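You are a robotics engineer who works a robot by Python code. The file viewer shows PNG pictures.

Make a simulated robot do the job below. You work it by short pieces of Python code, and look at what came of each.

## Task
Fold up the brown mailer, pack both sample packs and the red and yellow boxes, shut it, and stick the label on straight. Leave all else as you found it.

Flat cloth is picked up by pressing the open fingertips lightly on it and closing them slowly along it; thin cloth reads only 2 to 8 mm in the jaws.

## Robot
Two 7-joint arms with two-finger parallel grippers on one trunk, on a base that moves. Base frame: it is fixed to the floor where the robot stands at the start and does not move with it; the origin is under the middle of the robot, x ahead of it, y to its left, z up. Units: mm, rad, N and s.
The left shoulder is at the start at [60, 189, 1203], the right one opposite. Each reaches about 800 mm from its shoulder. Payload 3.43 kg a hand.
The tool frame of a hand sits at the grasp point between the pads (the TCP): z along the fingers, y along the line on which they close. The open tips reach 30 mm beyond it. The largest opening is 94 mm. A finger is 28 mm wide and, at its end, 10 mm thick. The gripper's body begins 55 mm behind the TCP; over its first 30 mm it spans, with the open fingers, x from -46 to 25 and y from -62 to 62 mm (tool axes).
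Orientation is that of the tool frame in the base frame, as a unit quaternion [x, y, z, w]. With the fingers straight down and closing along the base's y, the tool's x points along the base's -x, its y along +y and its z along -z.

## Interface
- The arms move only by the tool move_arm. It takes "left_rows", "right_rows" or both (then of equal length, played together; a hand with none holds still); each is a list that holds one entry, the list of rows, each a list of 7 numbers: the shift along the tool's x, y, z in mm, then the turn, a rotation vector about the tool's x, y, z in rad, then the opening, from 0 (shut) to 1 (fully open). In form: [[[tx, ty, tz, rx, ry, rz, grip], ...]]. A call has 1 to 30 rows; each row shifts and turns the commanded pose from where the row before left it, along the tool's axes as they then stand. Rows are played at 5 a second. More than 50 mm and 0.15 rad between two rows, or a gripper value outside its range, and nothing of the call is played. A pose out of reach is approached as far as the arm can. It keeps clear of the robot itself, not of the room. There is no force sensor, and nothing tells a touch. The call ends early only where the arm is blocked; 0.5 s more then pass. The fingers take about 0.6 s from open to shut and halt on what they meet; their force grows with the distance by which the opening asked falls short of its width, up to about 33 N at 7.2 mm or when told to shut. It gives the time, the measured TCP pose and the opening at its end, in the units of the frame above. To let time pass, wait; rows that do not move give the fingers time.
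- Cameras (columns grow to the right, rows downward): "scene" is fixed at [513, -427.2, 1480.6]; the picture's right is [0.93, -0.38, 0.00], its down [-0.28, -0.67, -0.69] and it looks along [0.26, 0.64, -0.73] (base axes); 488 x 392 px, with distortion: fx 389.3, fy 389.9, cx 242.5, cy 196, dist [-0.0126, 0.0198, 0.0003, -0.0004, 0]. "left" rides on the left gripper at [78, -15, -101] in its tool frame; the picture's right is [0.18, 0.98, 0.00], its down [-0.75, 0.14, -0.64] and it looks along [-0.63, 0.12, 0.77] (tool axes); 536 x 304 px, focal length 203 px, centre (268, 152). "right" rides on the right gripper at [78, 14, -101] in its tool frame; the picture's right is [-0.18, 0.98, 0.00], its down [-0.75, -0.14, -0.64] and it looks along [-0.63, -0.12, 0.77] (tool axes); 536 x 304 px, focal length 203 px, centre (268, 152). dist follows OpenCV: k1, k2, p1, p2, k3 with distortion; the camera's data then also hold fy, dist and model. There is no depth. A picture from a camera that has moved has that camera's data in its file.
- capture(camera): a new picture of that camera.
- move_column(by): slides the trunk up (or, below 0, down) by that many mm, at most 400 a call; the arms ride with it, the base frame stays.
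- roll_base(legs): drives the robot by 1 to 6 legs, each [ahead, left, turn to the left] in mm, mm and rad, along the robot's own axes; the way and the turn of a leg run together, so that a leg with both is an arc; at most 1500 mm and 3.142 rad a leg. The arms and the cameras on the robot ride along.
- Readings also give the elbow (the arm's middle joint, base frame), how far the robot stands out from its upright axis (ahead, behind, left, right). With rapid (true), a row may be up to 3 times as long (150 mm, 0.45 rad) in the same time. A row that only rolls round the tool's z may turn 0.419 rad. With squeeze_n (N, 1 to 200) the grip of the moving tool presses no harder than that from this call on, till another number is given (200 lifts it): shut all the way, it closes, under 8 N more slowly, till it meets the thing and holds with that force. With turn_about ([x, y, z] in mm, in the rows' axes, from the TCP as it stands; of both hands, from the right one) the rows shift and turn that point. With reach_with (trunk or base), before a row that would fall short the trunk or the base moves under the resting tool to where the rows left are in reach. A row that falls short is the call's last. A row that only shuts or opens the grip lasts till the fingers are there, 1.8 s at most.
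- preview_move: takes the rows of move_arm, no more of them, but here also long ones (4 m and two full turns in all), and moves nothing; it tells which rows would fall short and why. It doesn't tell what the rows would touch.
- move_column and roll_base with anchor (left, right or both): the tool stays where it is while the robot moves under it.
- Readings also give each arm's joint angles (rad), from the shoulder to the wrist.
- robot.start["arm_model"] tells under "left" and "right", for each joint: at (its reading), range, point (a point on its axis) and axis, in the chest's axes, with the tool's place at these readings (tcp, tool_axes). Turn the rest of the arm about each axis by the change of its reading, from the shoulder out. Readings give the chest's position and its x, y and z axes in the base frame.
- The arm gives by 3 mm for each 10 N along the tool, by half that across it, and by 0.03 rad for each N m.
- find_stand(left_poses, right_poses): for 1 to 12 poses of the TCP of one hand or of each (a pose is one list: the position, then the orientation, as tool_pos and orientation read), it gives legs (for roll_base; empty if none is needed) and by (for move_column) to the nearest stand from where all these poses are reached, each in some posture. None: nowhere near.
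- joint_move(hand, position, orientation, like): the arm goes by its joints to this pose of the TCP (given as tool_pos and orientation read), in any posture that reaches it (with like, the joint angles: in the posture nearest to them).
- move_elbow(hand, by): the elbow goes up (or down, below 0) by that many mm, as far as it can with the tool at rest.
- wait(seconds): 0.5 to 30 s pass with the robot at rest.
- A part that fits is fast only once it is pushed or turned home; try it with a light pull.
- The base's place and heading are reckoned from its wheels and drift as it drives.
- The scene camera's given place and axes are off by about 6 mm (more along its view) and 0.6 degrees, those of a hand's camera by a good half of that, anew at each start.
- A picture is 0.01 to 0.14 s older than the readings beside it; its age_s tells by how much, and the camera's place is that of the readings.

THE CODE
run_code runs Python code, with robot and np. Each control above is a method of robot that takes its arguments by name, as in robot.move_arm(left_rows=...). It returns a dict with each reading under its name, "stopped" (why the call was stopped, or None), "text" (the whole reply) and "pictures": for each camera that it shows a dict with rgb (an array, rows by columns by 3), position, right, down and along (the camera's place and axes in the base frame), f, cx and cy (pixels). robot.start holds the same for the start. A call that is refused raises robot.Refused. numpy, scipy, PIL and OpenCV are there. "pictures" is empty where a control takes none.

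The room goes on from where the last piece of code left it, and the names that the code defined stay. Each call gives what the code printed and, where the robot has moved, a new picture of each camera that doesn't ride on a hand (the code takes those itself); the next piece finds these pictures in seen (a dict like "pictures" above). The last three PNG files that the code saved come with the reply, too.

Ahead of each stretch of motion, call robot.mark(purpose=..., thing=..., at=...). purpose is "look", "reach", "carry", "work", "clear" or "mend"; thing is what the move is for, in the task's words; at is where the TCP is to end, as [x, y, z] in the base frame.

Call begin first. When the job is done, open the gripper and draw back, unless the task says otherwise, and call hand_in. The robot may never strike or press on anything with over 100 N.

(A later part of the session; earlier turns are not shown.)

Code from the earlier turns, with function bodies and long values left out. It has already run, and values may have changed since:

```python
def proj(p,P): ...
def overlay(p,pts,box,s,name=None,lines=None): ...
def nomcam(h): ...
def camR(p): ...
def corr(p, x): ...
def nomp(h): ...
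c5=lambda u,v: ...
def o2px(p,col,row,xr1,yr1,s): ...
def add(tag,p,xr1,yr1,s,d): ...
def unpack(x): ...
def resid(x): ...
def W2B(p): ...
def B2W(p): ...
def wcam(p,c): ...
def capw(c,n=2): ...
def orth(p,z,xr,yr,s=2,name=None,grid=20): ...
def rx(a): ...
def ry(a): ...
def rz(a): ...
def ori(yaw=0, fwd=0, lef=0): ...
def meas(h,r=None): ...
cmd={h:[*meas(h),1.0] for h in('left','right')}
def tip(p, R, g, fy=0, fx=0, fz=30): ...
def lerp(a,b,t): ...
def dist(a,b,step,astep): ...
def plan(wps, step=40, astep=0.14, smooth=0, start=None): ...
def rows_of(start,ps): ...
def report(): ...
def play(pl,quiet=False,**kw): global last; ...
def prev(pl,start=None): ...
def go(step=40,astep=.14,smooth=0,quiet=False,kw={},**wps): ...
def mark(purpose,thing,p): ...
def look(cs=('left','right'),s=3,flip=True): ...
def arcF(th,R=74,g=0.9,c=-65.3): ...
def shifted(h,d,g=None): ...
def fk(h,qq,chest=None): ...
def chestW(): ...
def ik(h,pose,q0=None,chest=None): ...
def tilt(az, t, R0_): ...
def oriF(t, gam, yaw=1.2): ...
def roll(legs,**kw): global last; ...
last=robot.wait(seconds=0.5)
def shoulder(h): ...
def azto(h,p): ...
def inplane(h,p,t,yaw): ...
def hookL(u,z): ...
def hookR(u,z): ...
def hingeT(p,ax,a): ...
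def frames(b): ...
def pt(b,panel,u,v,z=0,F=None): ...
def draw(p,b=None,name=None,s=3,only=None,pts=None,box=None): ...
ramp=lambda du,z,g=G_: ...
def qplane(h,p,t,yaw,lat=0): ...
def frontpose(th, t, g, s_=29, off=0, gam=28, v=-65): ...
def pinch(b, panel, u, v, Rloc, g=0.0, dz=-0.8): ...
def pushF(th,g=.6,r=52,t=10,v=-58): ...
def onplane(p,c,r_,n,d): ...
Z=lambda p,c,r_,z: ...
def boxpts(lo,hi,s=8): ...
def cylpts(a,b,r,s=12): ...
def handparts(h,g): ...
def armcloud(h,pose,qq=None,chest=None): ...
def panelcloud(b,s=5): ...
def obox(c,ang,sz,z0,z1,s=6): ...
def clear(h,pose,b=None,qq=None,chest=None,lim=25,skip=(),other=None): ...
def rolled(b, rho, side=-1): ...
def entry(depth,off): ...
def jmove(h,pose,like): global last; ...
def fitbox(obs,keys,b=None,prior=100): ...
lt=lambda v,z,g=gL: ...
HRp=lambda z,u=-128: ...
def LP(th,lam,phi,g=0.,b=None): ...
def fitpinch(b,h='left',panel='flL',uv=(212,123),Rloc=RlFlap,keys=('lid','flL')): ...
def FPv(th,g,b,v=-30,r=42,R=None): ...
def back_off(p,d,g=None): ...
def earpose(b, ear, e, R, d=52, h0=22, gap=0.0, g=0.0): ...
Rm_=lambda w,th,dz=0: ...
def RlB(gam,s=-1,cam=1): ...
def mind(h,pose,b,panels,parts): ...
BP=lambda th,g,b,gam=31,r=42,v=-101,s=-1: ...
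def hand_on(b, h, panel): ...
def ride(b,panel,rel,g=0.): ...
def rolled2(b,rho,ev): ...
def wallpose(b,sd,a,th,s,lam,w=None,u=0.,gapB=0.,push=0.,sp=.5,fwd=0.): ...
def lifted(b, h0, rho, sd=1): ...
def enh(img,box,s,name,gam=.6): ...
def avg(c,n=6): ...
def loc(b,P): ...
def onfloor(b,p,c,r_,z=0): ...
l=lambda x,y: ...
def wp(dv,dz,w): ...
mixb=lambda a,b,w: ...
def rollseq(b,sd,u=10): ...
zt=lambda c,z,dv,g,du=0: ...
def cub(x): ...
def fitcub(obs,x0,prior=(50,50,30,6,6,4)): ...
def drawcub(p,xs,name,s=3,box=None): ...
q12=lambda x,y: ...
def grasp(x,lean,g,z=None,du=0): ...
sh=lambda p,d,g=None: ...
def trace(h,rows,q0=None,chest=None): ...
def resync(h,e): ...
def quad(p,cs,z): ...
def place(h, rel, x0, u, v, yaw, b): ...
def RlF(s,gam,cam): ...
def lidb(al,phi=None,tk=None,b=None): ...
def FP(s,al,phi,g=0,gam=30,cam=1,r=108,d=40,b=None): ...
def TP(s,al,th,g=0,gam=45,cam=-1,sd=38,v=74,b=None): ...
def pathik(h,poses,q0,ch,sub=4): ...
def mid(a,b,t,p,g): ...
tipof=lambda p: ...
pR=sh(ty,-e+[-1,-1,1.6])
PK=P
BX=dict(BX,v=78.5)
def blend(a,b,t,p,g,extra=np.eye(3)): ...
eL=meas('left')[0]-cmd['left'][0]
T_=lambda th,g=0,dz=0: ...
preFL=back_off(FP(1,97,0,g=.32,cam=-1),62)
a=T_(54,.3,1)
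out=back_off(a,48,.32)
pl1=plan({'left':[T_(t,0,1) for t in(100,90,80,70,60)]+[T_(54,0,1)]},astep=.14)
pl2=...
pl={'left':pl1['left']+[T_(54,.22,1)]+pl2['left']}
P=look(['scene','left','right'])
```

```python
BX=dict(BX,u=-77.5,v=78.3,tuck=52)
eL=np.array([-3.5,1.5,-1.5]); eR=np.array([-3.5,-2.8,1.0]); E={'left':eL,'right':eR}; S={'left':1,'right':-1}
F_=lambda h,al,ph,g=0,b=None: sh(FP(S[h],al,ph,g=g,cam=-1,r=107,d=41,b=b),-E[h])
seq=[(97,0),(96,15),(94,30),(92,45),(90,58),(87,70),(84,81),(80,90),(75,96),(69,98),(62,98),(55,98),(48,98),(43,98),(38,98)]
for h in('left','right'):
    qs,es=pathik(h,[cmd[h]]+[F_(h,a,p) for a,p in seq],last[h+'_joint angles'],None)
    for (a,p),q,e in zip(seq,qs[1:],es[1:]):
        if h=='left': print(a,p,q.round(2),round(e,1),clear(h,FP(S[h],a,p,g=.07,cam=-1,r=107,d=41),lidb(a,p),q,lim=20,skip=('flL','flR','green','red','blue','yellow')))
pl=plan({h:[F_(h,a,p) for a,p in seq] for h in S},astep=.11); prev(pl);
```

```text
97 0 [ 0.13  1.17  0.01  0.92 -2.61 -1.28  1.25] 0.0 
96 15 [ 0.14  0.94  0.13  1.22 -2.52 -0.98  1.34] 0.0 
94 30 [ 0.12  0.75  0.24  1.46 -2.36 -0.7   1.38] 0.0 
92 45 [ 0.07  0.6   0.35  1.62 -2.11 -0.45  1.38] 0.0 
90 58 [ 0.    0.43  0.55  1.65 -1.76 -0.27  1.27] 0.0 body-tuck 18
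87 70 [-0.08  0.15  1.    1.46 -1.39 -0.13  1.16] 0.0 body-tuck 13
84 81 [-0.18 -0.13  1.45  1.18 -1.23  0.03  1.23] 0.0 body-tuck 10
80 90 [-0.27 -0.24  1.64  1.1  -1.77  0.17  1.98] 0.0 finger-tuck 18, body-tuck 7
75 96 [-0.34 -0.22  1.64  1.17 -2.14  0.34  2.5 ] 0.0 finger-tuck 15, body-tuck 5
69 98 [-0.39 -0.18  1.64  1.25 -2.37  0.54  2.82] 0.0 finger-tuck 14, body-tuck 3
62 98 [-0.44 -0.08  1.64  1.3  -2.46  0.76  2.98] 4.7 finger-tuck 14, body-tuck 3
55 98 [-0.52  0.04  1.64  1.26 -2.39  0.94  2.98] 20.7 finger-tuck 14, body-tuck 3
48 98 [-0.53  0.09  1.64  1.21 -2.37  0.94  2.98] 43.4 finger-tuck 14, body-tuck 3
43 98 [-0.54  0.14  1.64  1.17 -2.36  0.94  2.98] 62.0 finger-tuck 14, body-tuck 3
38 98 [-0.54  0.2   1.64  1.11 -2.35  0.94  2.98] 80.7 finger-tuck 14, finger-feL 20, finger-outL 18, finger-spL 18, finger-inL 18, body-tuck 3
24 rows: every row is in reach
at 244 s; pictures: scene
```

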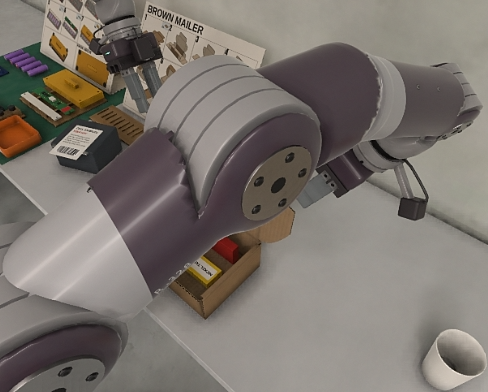

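```python
C0,A0=chestW()
seqs={'A':[(97,0),(95,15),(93,30),(90,45),(87,58),(83,70),(78,82),(73,92),(68,97),(62,98),(55,98),(48,98),(43,98),(39,98)]}
for gam in(30,35):
  for dz in(0,70):
    h='left'; ch=(C0+[0,0,dz],A0); sq=seqs['A']
    qs,es=pathik(h,[FP(1,a,p,gam=gam,cam=-1,r=107,d=41) for a,p in sq],last[h+'_joint angles'],ch)
    print(gam,dz,'J5',qs[:,4].round(1),'J6',qs[:,5].round(2),'J3',qs[:,2].round(1),es.max().round(1))
for a,p in seqs['A']:
    print(a,p,clear('left',FP(1,a,p,g=.07,gam=35,cam=-1,r=107,d=41),lidb(a,p),None,lim=22,skip=('flL','flR','green','red','blue','yellow')))
F=frames(BX)
for a,p in seqs['A'][3:10]:
    b=lidb(a,p); print(a,p,[ (pt(b,'flL',u,v,-1)-[BX['u'],BX['v'],0]).round(1).tolist() for u,v in((153,118),(162,133),(183,152))])
print((pt(BX,'spL',70,195,-1.6)-[BX['u'],BX['v'],0]).round(1))
```

```text
30 0 J5 [-2.6 -2.5 -2.3 -2.  -1.5 -1.1  0.3  0.6  0.6  0.6  0.6  0.6  0.6  0.6] J6 [-1.26 -0.94 -0.67 -0.42 -0.27 -0.14 -0.24 -0.46 -0.62 -0.8  -1.04 -1.26 -1.4  -1.49] J3 [0.  0.2 0.3 0.4 0.8 1.3 1.5 1.5 1.5 1.6 1.6 1.6 1.6 1.6] 0.0
30 70 J5 [-2.6 -2.4 -2.2 -1.7 -1.2 -0.7  0.2  0.5  0.6  0.6  0.6  0.6  0.6  0.6] J6 [-1.19 -0.86 -0.6  -0.39 -0.29 -0.19 -0.33 -0.53 -0.71 -0.9  -1.12 -1.3  -1.41 -1.49] J3 [0.  0.2 0.3 0.6 1.  1.5 1.6 1.6 1.6 1.6 1.6 1.6 1.6 1.6] 0.0
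35 0 J5 [-2.5 -2.4 -2.2 -1.7 -1.2 -0.6  0.2  0.5  0.6  0.6  0.6  0.6  0.6  0.6] J6 [-1.3  -0.97 -0.69 -0.47 -0.35 -0.28 -0.39 -0.6  -0.76 -0.94 -1.17 -1.38 -1.5  -1.58] J3 [0.  0.2 0.3 0.5 0.8 1.3 1.5 1.5 1.6 1.6 1.6 1.6 1.6 1.6] 0.0
35 70 J5 [-2.5 -2.3 -2.  -1.5 -0.9 -0.4  0.1  0.4  0.5  0.6  0.6  0.6  0.6  0.6] J6 [-1.24 -0.89 -0.63 -0.47 -0.41 -0.44 -0.61 -0.77 -0.91 -1.08 -1.26 -1.41 -1.51 -1.59] J3 [0.  0.2 0.4 0.6 1.  1.3 1.4 1.4 1.5 1.5 1.6 1.6 1.6 1.5] 0.0
97 0 
95 15 
93 30 
90 45 
87 58 
83 70 body-tuck 17
78 82 body-tuck 13
73 92 body-tuck 9
68 97 finger-tuck 21, body-tuck 6
62 98 finger-tuck 21, body-tuck 5
55 98 finger-tuck 21, body-tuck 5
48 98 finger-tuck 21, body-tuck 5
43 98 finger-tuck 21, body-tuck 5
39 98 finger-tuck 21, finger-feL 21, finger-outL 20, finger-spL 19, finger-inL 19, body-tuck 5
90 45 [[74.5, 114.9, 76.1], [63.9, 125.5, 85.1], [50.5, 139.0, 106.1]]
87 58 [[72.7, 113.0, 75.6], [59.5, 120.9, 84.0], [42.3, 131.0, 104.1]]
83 70 [[71.4, 111.0, 74.8], [56.3, 116.1, 82.1], [36.0, 122.6, 100.7]]
78 82 [[70.6, 108.7, 73.8], [54.2, 110.8, 79.5], [31.4, 113.5, 96.1]]
73 92 [[70.3, 106.8, 72.7], [53.3, 106.3, 76.9], [29.0, 105.6, 91.5]]
68 97 [[70.3, 105.9, 71.7], [53.1, 104.0, 74.5], [27.8, 101.7, 86.9]]
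62 98 [[70.4, 105.7, 70.5], [53.0, 103.6, 71.4], [26.6, 100.9, 81.2]]
[ 70.  114.5  73.5]
at 244 s; pictures: none, as the robot has not moved
```

```python
GF,RF,DF=36,101,34
FF=lambda h,al,ph,g=0,b=None: FP(S[h],al,ph,g=g,gam=GF,cam=-1,r=RF,d=DF,b=b)
F_=lambda h,al,ph,g=0,b=None: sh(FF(h,al,ph,g,b),-E[h])
seq=[(97,0),(95,15),(93,30),(90,45),(87,58),(83.5,70),(78.5,82),(73,92),(68,97),(62,98),(55,98),(48,98),(44,98),(40,98)]
for h in S:
    qs,es=pathik(h,[cmd[h]]+[F_(h,a,p) for a,p in seq],last[h+'_joint angles'],None)
    print('J5',qs[:,4].round(1),'J6',qs[:,5].round(2),es.max().round(1))
for a,p in seq[5:]:
    ps=FF('left',a,p,.07); cl=armcloud('left',ps); c=cl['cam']
    d=np.hypot(np.maximum(-214-c[:,0],0),np.maximum(c[:,2]+1.6,0)).min()
    print(a,p,'cam-bench %.0f'%d,clear('left',ps,lidb(a,p),None,lim=22,skip=('flL','flR','green','red','blue','yellow')))
pl=plan({h:[F_(h,a,p) for a,p in seq] for h in S},astep=.11); prev(pl);
```

```text
J5 [-2.6 -2.5 -2.4 -2.1 -1.7 -1.1 -0.5  0.2  0.5  0.6  0.6  0.6  0.6  0.6  0.6] J6 [-1.42 -1.3  -0.97 -0.69 -0.48 -0.36 -0.3  -0.42 -0.63 -0.79 -0.96 -1.16 -1.36 -1.46 -1.55] 0.0
J5 [-2.6 -2.5 -2.4 -2.1 -1.6 -0.9 -0.3  0.1  0.4  0.5  0.5  0.5  0.6  0.6  0.6] J6 [-1.45 -1.28 -0.95 -0.67 -0.47 -0.42 -0.49 -0.68 -0.87 -1.02 -1.2  -1.4  -1.58 -1.66 -1.74] 0.0
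83.5 70 cam-bench 188 body-tuck 9
78.5 82 cam-bench 169 body-tuck 5
73 92 cam-bench 149 body-tuck 3
68 97 cam-bench 130 finger-lid 21, finger-tuck 21, body-tuck 2
62 98 cam-bench 106 finger-lid 21, finger-tuck 20, body-tuck 1
55 98 cam-bench 78 finger-lid 21, finger-tuck 20, body-tuck 1
48 98 cam-bench 50 finger-lid 21, finger-tuck 20, body-tuck 1
44 98 cam-bench 34 finger-lid 21, finger-tuck 20, body-tuck 1
40 98 cam-bench 18 finger-lid 21, finger-tuck 20, body-tuck 1
23 rows: every row is in reach
at 244 s; pictures: scene
```

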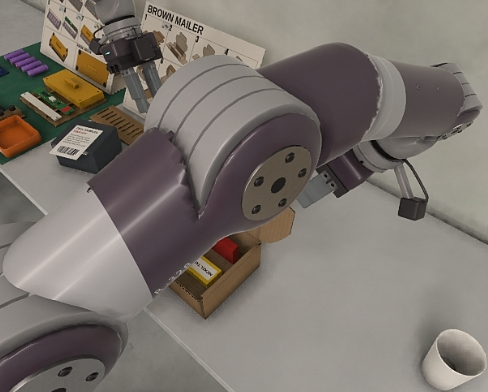

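```python
def boxl(pose,lo,hi):
    c={(i,j,k):pose[0]+pose[1]@np.array([(lo,hi)[i][0],(lo,hi)[j][1],(lo,hi)[k][2]],float) for i in(0,1) for j in(0,1) for k in(0,1)}
    return [np.array([c[a],c[b]]) for a in c for b in c if a<b and sum(x!=y for x,y in zip(a,b))==1]
ps=meas('left'); sc=avg('scene',5)
L=boxl(ps,[-25,-62,-65],[25,62,-55])+boxl(ps,[-46,-20,-110],[-25,20,-70])+boxl(ps,[-14,15,-55],[14,25,30])
c=proj(sc,ps[0]-ps[1][:,2]*50)[0].astype(int)
overlay(sc,None,(c[0]-45,max(0,c[1]-50),c[0]+55,max(0,c[1]-50)+105),9,'a.png',L)
ps=[np.array([-114.5,28.2,150.]),pR[1]]; sc=PK['scene']
L=boxl(ps,[-25,-62,-65],[25,62,-55])+boxl(ps,[-46,-20,-110],[-25,20,-70])+boxl(ps,[-14,-50,-55],[14,-40,30])
c=proj(sc,ps[0]-ps[1][:,2]*50)[0].astype(int)
overlay(sc,None,(c[0]-50,c[1]-50,c[0]+50,c[1]+50),9,'b.png',L);
```

```text
at 244 s; pictures: a.png, b.png
```

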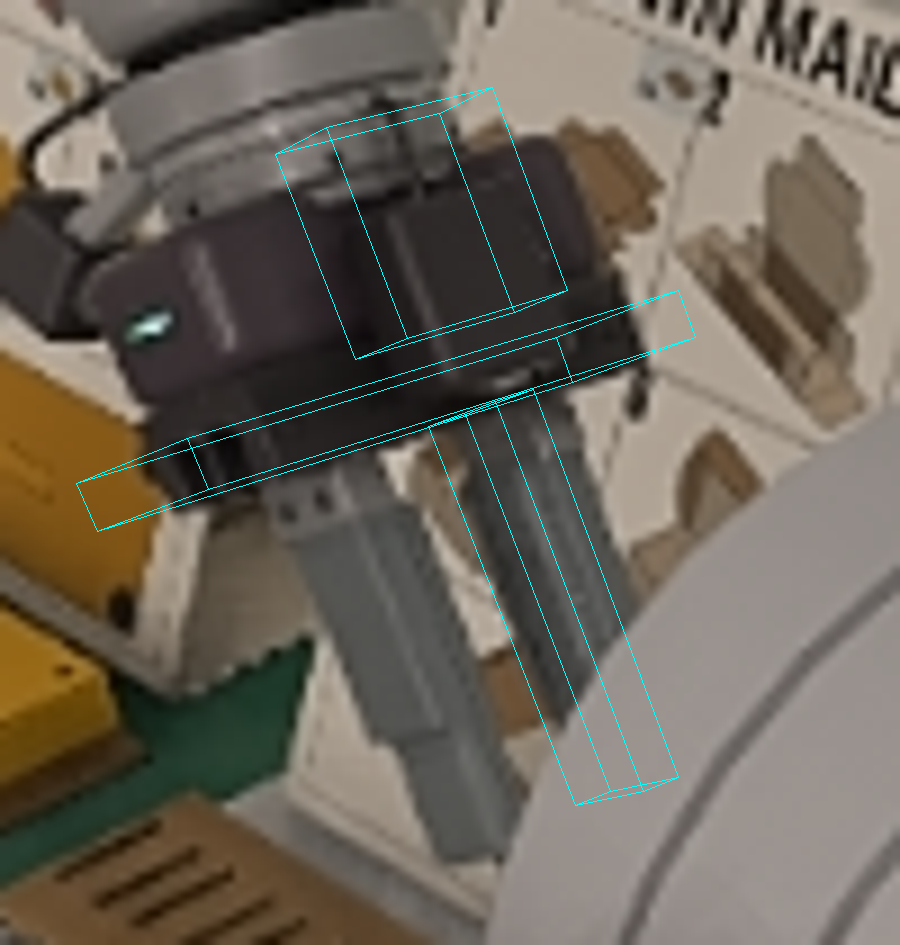

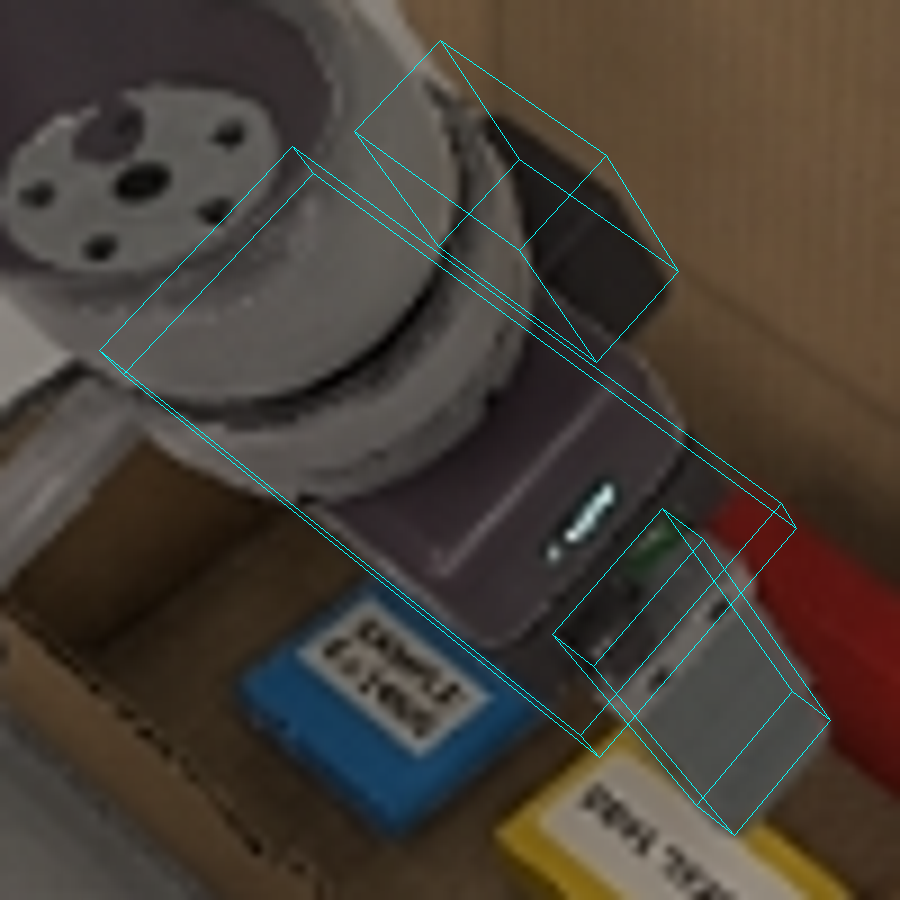

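```python
for h in S: E[h]=meas(h)[0]-cmd[h][0]
E['left']=.5*(E['left']+eL); E['right']=.5*(E['right']+eR)
go(left=[back_off(F_('left',97,0,.3),32),F_('left',97,0,.28)],right=[back_off(F_('right',97,0,.3),32),F_('right',97,0,.28)],step=25,smooth=1,quiet=True)
go(left=[F_('left',97,0,0)],right=[F_('right',97,0,0)])
for h in S: print(h,(meas(h)[0]-FF(h,97,0)[0]).round(1))
P=look(['left','right']); 
for c in('left','right'): draw(P[c],lidb(97,0,52),c+'.png',only=['back','lid','tuck','flL','flR','front'])
```

```text
left tcp [ 20.  236.5 196.3] err [-3.2  1.6 -1.1] rot [ 0.4 -0.   0.2] w 6.6 q [ 0.16  1.18  0.04  0.94 -2.52 -1.28  1.18]
right tcp [ 17.9 -78.9 197.9] err [-5.4 -1.3  2.7] rot [-0.1  0.1 -0.1] w 6.2 q [ 0.16  1.26 -0.15  1.06 -2.51 -1.27  1.16]
left [ 0.1 -0.4  0.3]
right [-2.   1.4  1.9]
at 246 s; pictures: scene, left.png, right.png
```

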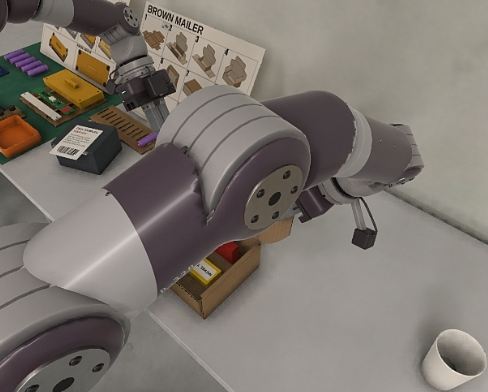

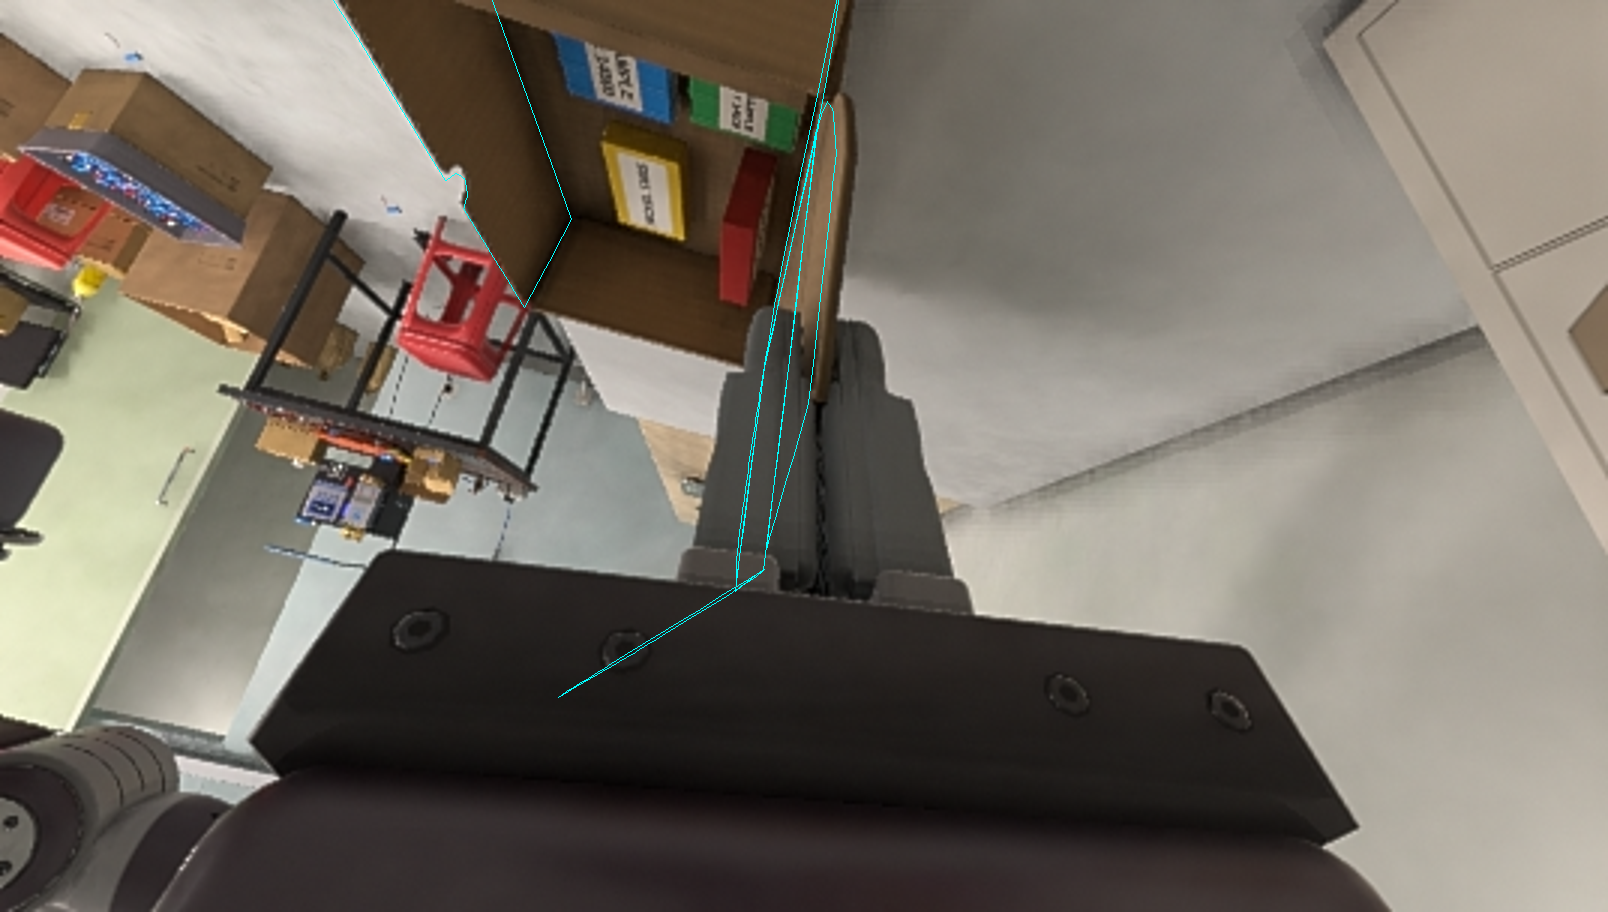

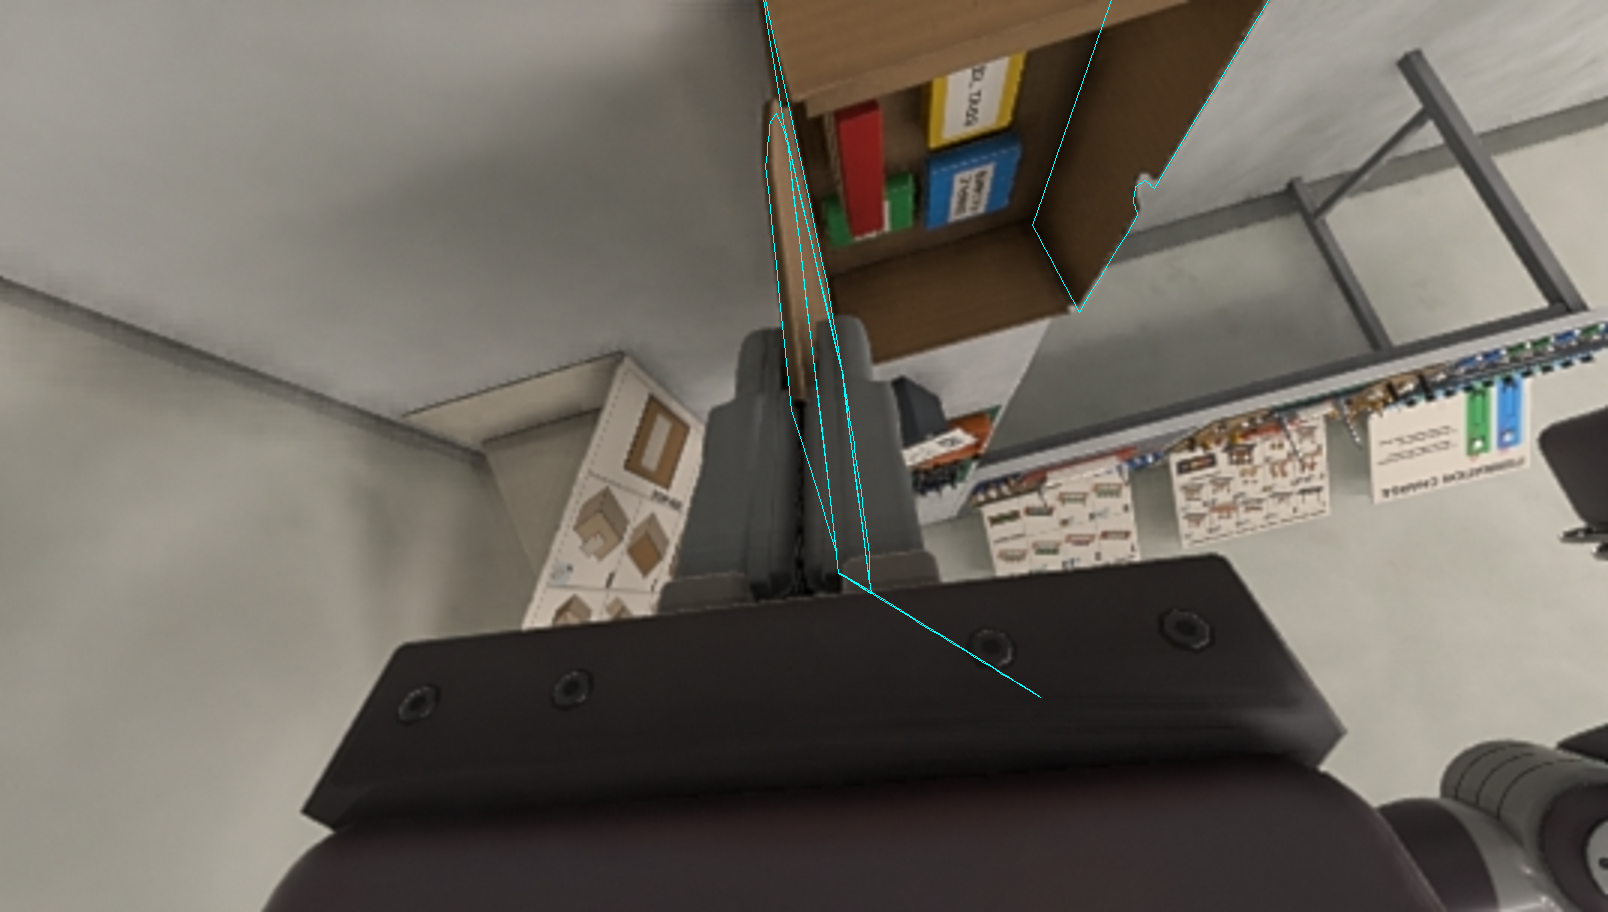

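```python
RD={}
for h in S:
    T=frames(lidb(97,0))['flL' if h=='left' else 'flR']; x=np.linalg.inv(T)@[*tipof(meas(h)),1]; RD[h]=(x[0]-148.5,abs(x[1])-107); E[h]=meas(h)[0]-cmd[h][0]
print(RD)
E['right']=E['right']+[1,-.5,-.5]
FF=lambda h,al,ph,g=0,b=None: FP(S[h],al,ph,g=g,gam=GF,cam=-1,r=RD[h][0],d=RD[h][1],b=b)
F_=lambda h,al,ph,g=0,b=None: sh(FF(h,al,ph,g,b),-E[h]+[0,0,.7])
pl=plan({h:[F_(h,a,p) for a,p in seq[1:9]] for h in S},astep=.11); r=prev(pl); assert 'every row' in r['text']
mark('work','mailer lid flaps',FF('right',40,98)[0])
play(pl)
for h in S: print(h,(meas(h)[0]-FF(h,68,97)[0]).round(1))
P=look(['scene','left','right']); 
for c in('left','right','scene'): draw(P[c],lidb(68,95,52),c+'.png',only=['back','lid','tuck','flL','flR','front','spL','spR'])
```

```text
{'left': (np.float64(101.24309809359653), np.float64(33.70463890800647)), 'right': (np.float64(102.65524174934433), np.float64(32.6080103482621))}
17 rows: every row is in reach
left tcp [-90.6 178.2 170.7] err [-4.2  0.8  0. ] rot [-0.  -0.  -0.1] w 6.1 q [-0.4   0.09  1.39  1.46  0.56 -0.83 -0.08]
right tcp [-91.  -23.  172.8] err [-6.3 -2.3  3.7] rot [-0.1 -0.2  0.1] w 6.2 q [-0.4   0.55  0.69  1.96  0.47 -1.06  0.08]
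left [-0.9 -0.8  1.8]
right [-1.9 -0.5  2.2]
at 250 s; pictures: scene, left.png, right.png, scene.png
```

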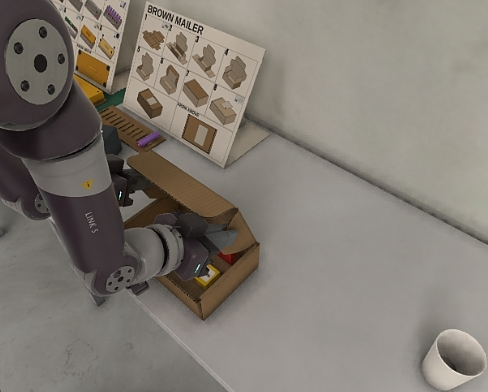

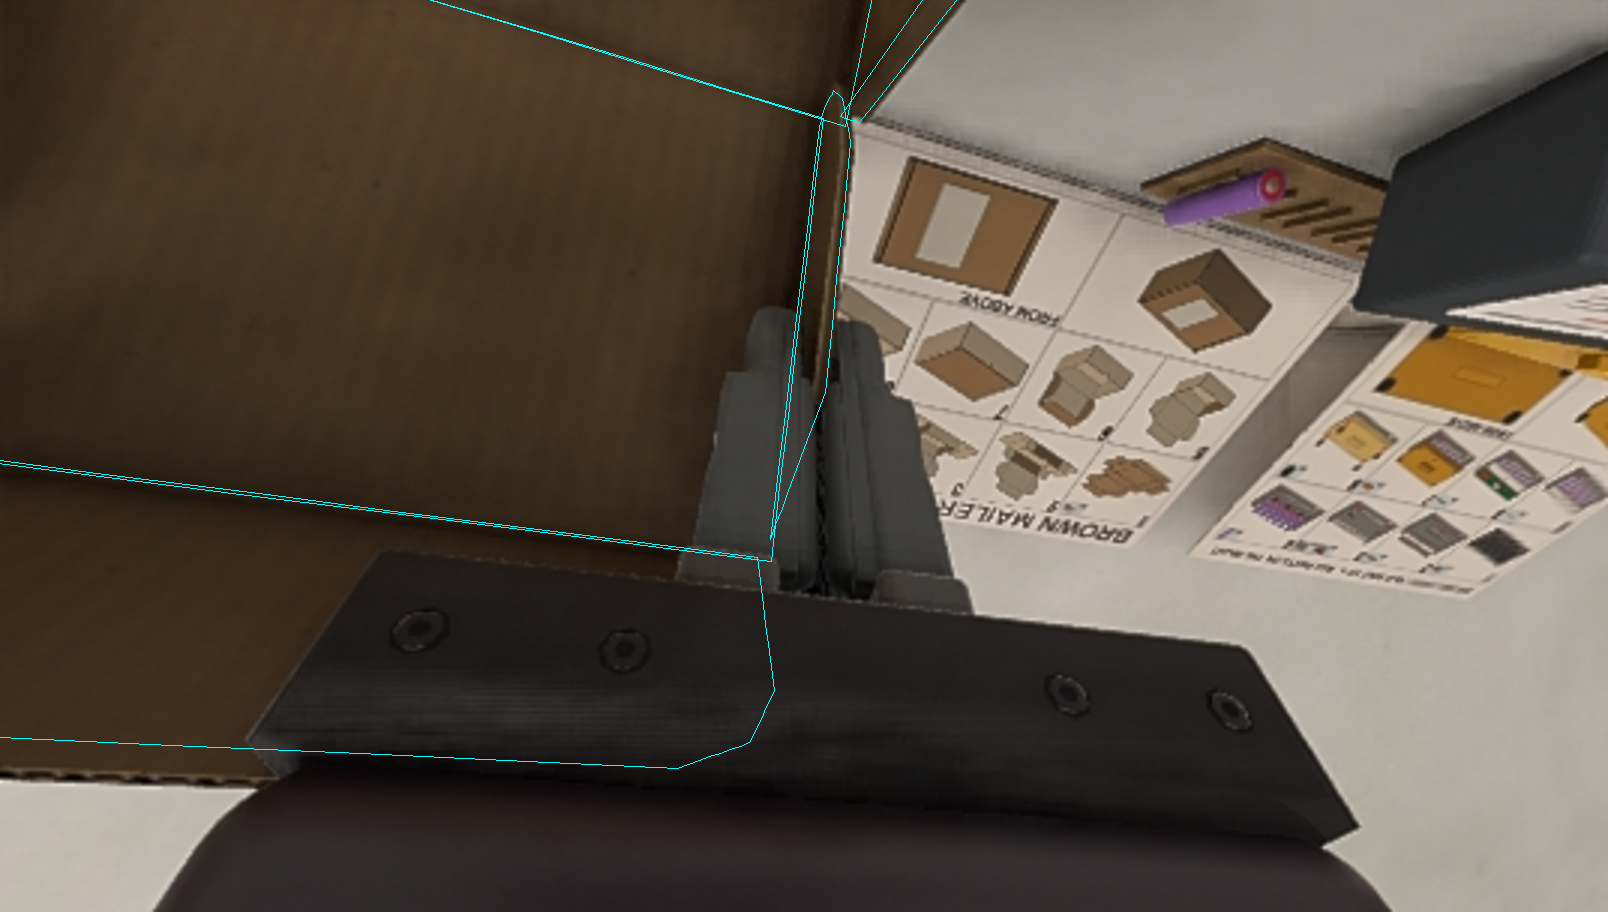

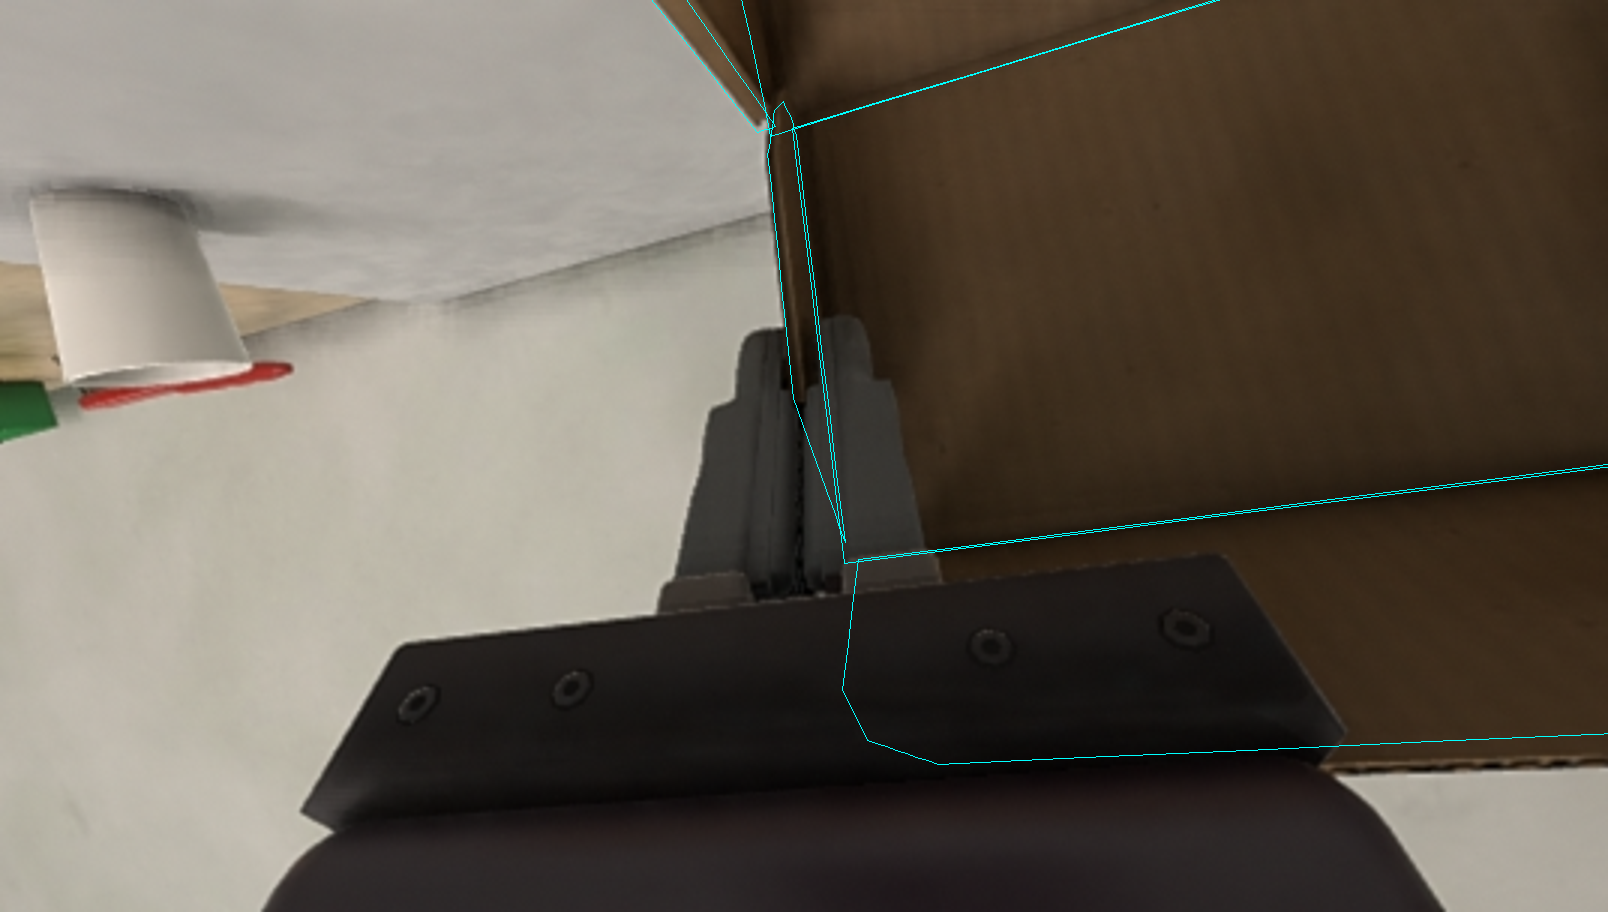

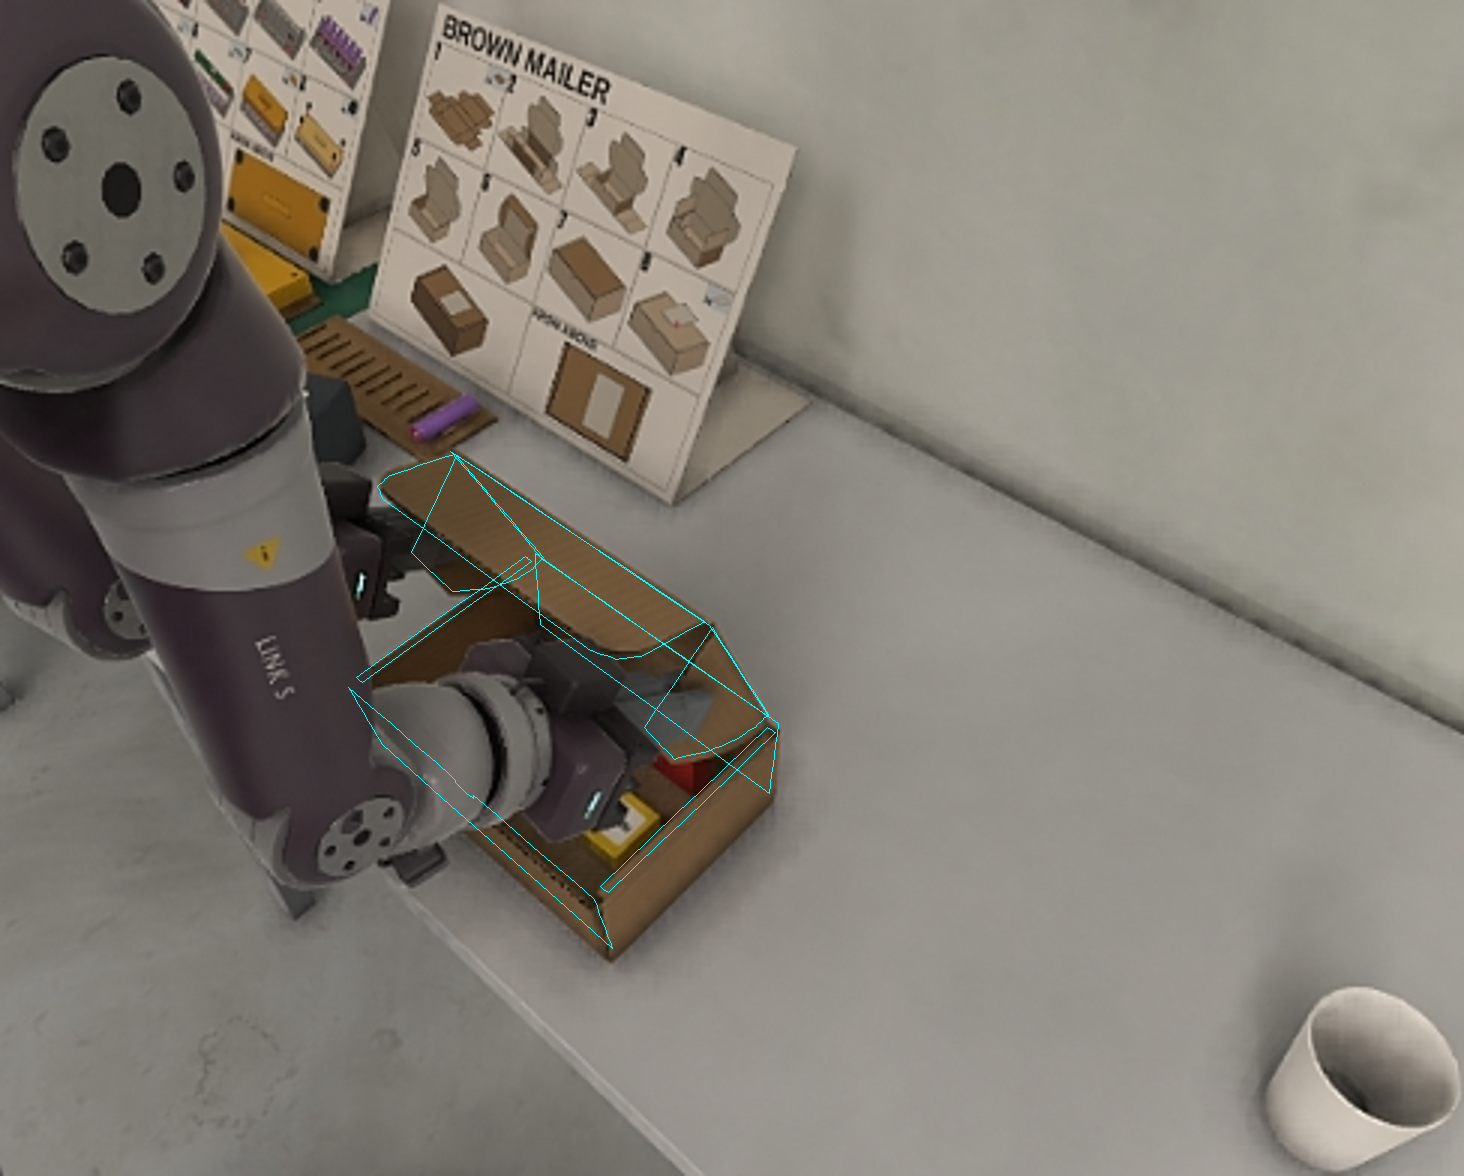

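```python
for h in S: E[h]=E[h]+.6*(meas(h)[0]-FF(h,68,97)[0])
F_=lambda h,al,ph,g=0,b=None: sh(FF(h,al,ph,g,b),-E[h])
pl=plan({h:[F_(h,a,97) for a in(62,55,48,44,40)] for h in S},astep=.08); r=prev(pl); assert 'every row' in r['text']
play(pl)
for h in S: print(h,(meas(h)[0]-FF(h,40,97)[0]).round(1))
P=look(['scene','left','right']); 
for c in('left','right','scene'): draw(P[c],lidb(40,95,56),c+'.png',only=['back','lid','tuck','flL','flR','front','spL','spR'])
```

```text
7 rows: every row is in reach
left tcp [-124.8  180.9  112.6] err [-4.4  2.9 -0.7] rot [ 0.4 -0.3  0.1] w 6.1 q [-0.52  0.73  1.45  1.13  0.59 -1.64  0.18]
right tcp [-123.4  -24.5  113.3] err [-4.2 -4.   1.8] rot [-0.  -0.4 -0.1] w 6.2 q [-0.52  1.01  0.94  1.56  0.62 -1.8   0.3 ]
left [-0.5  1.8 -0.7]
right [ 1.3 -1.9 -1.7]
at 252 s; pictures: scene, left.png, right.png, scene.png
```

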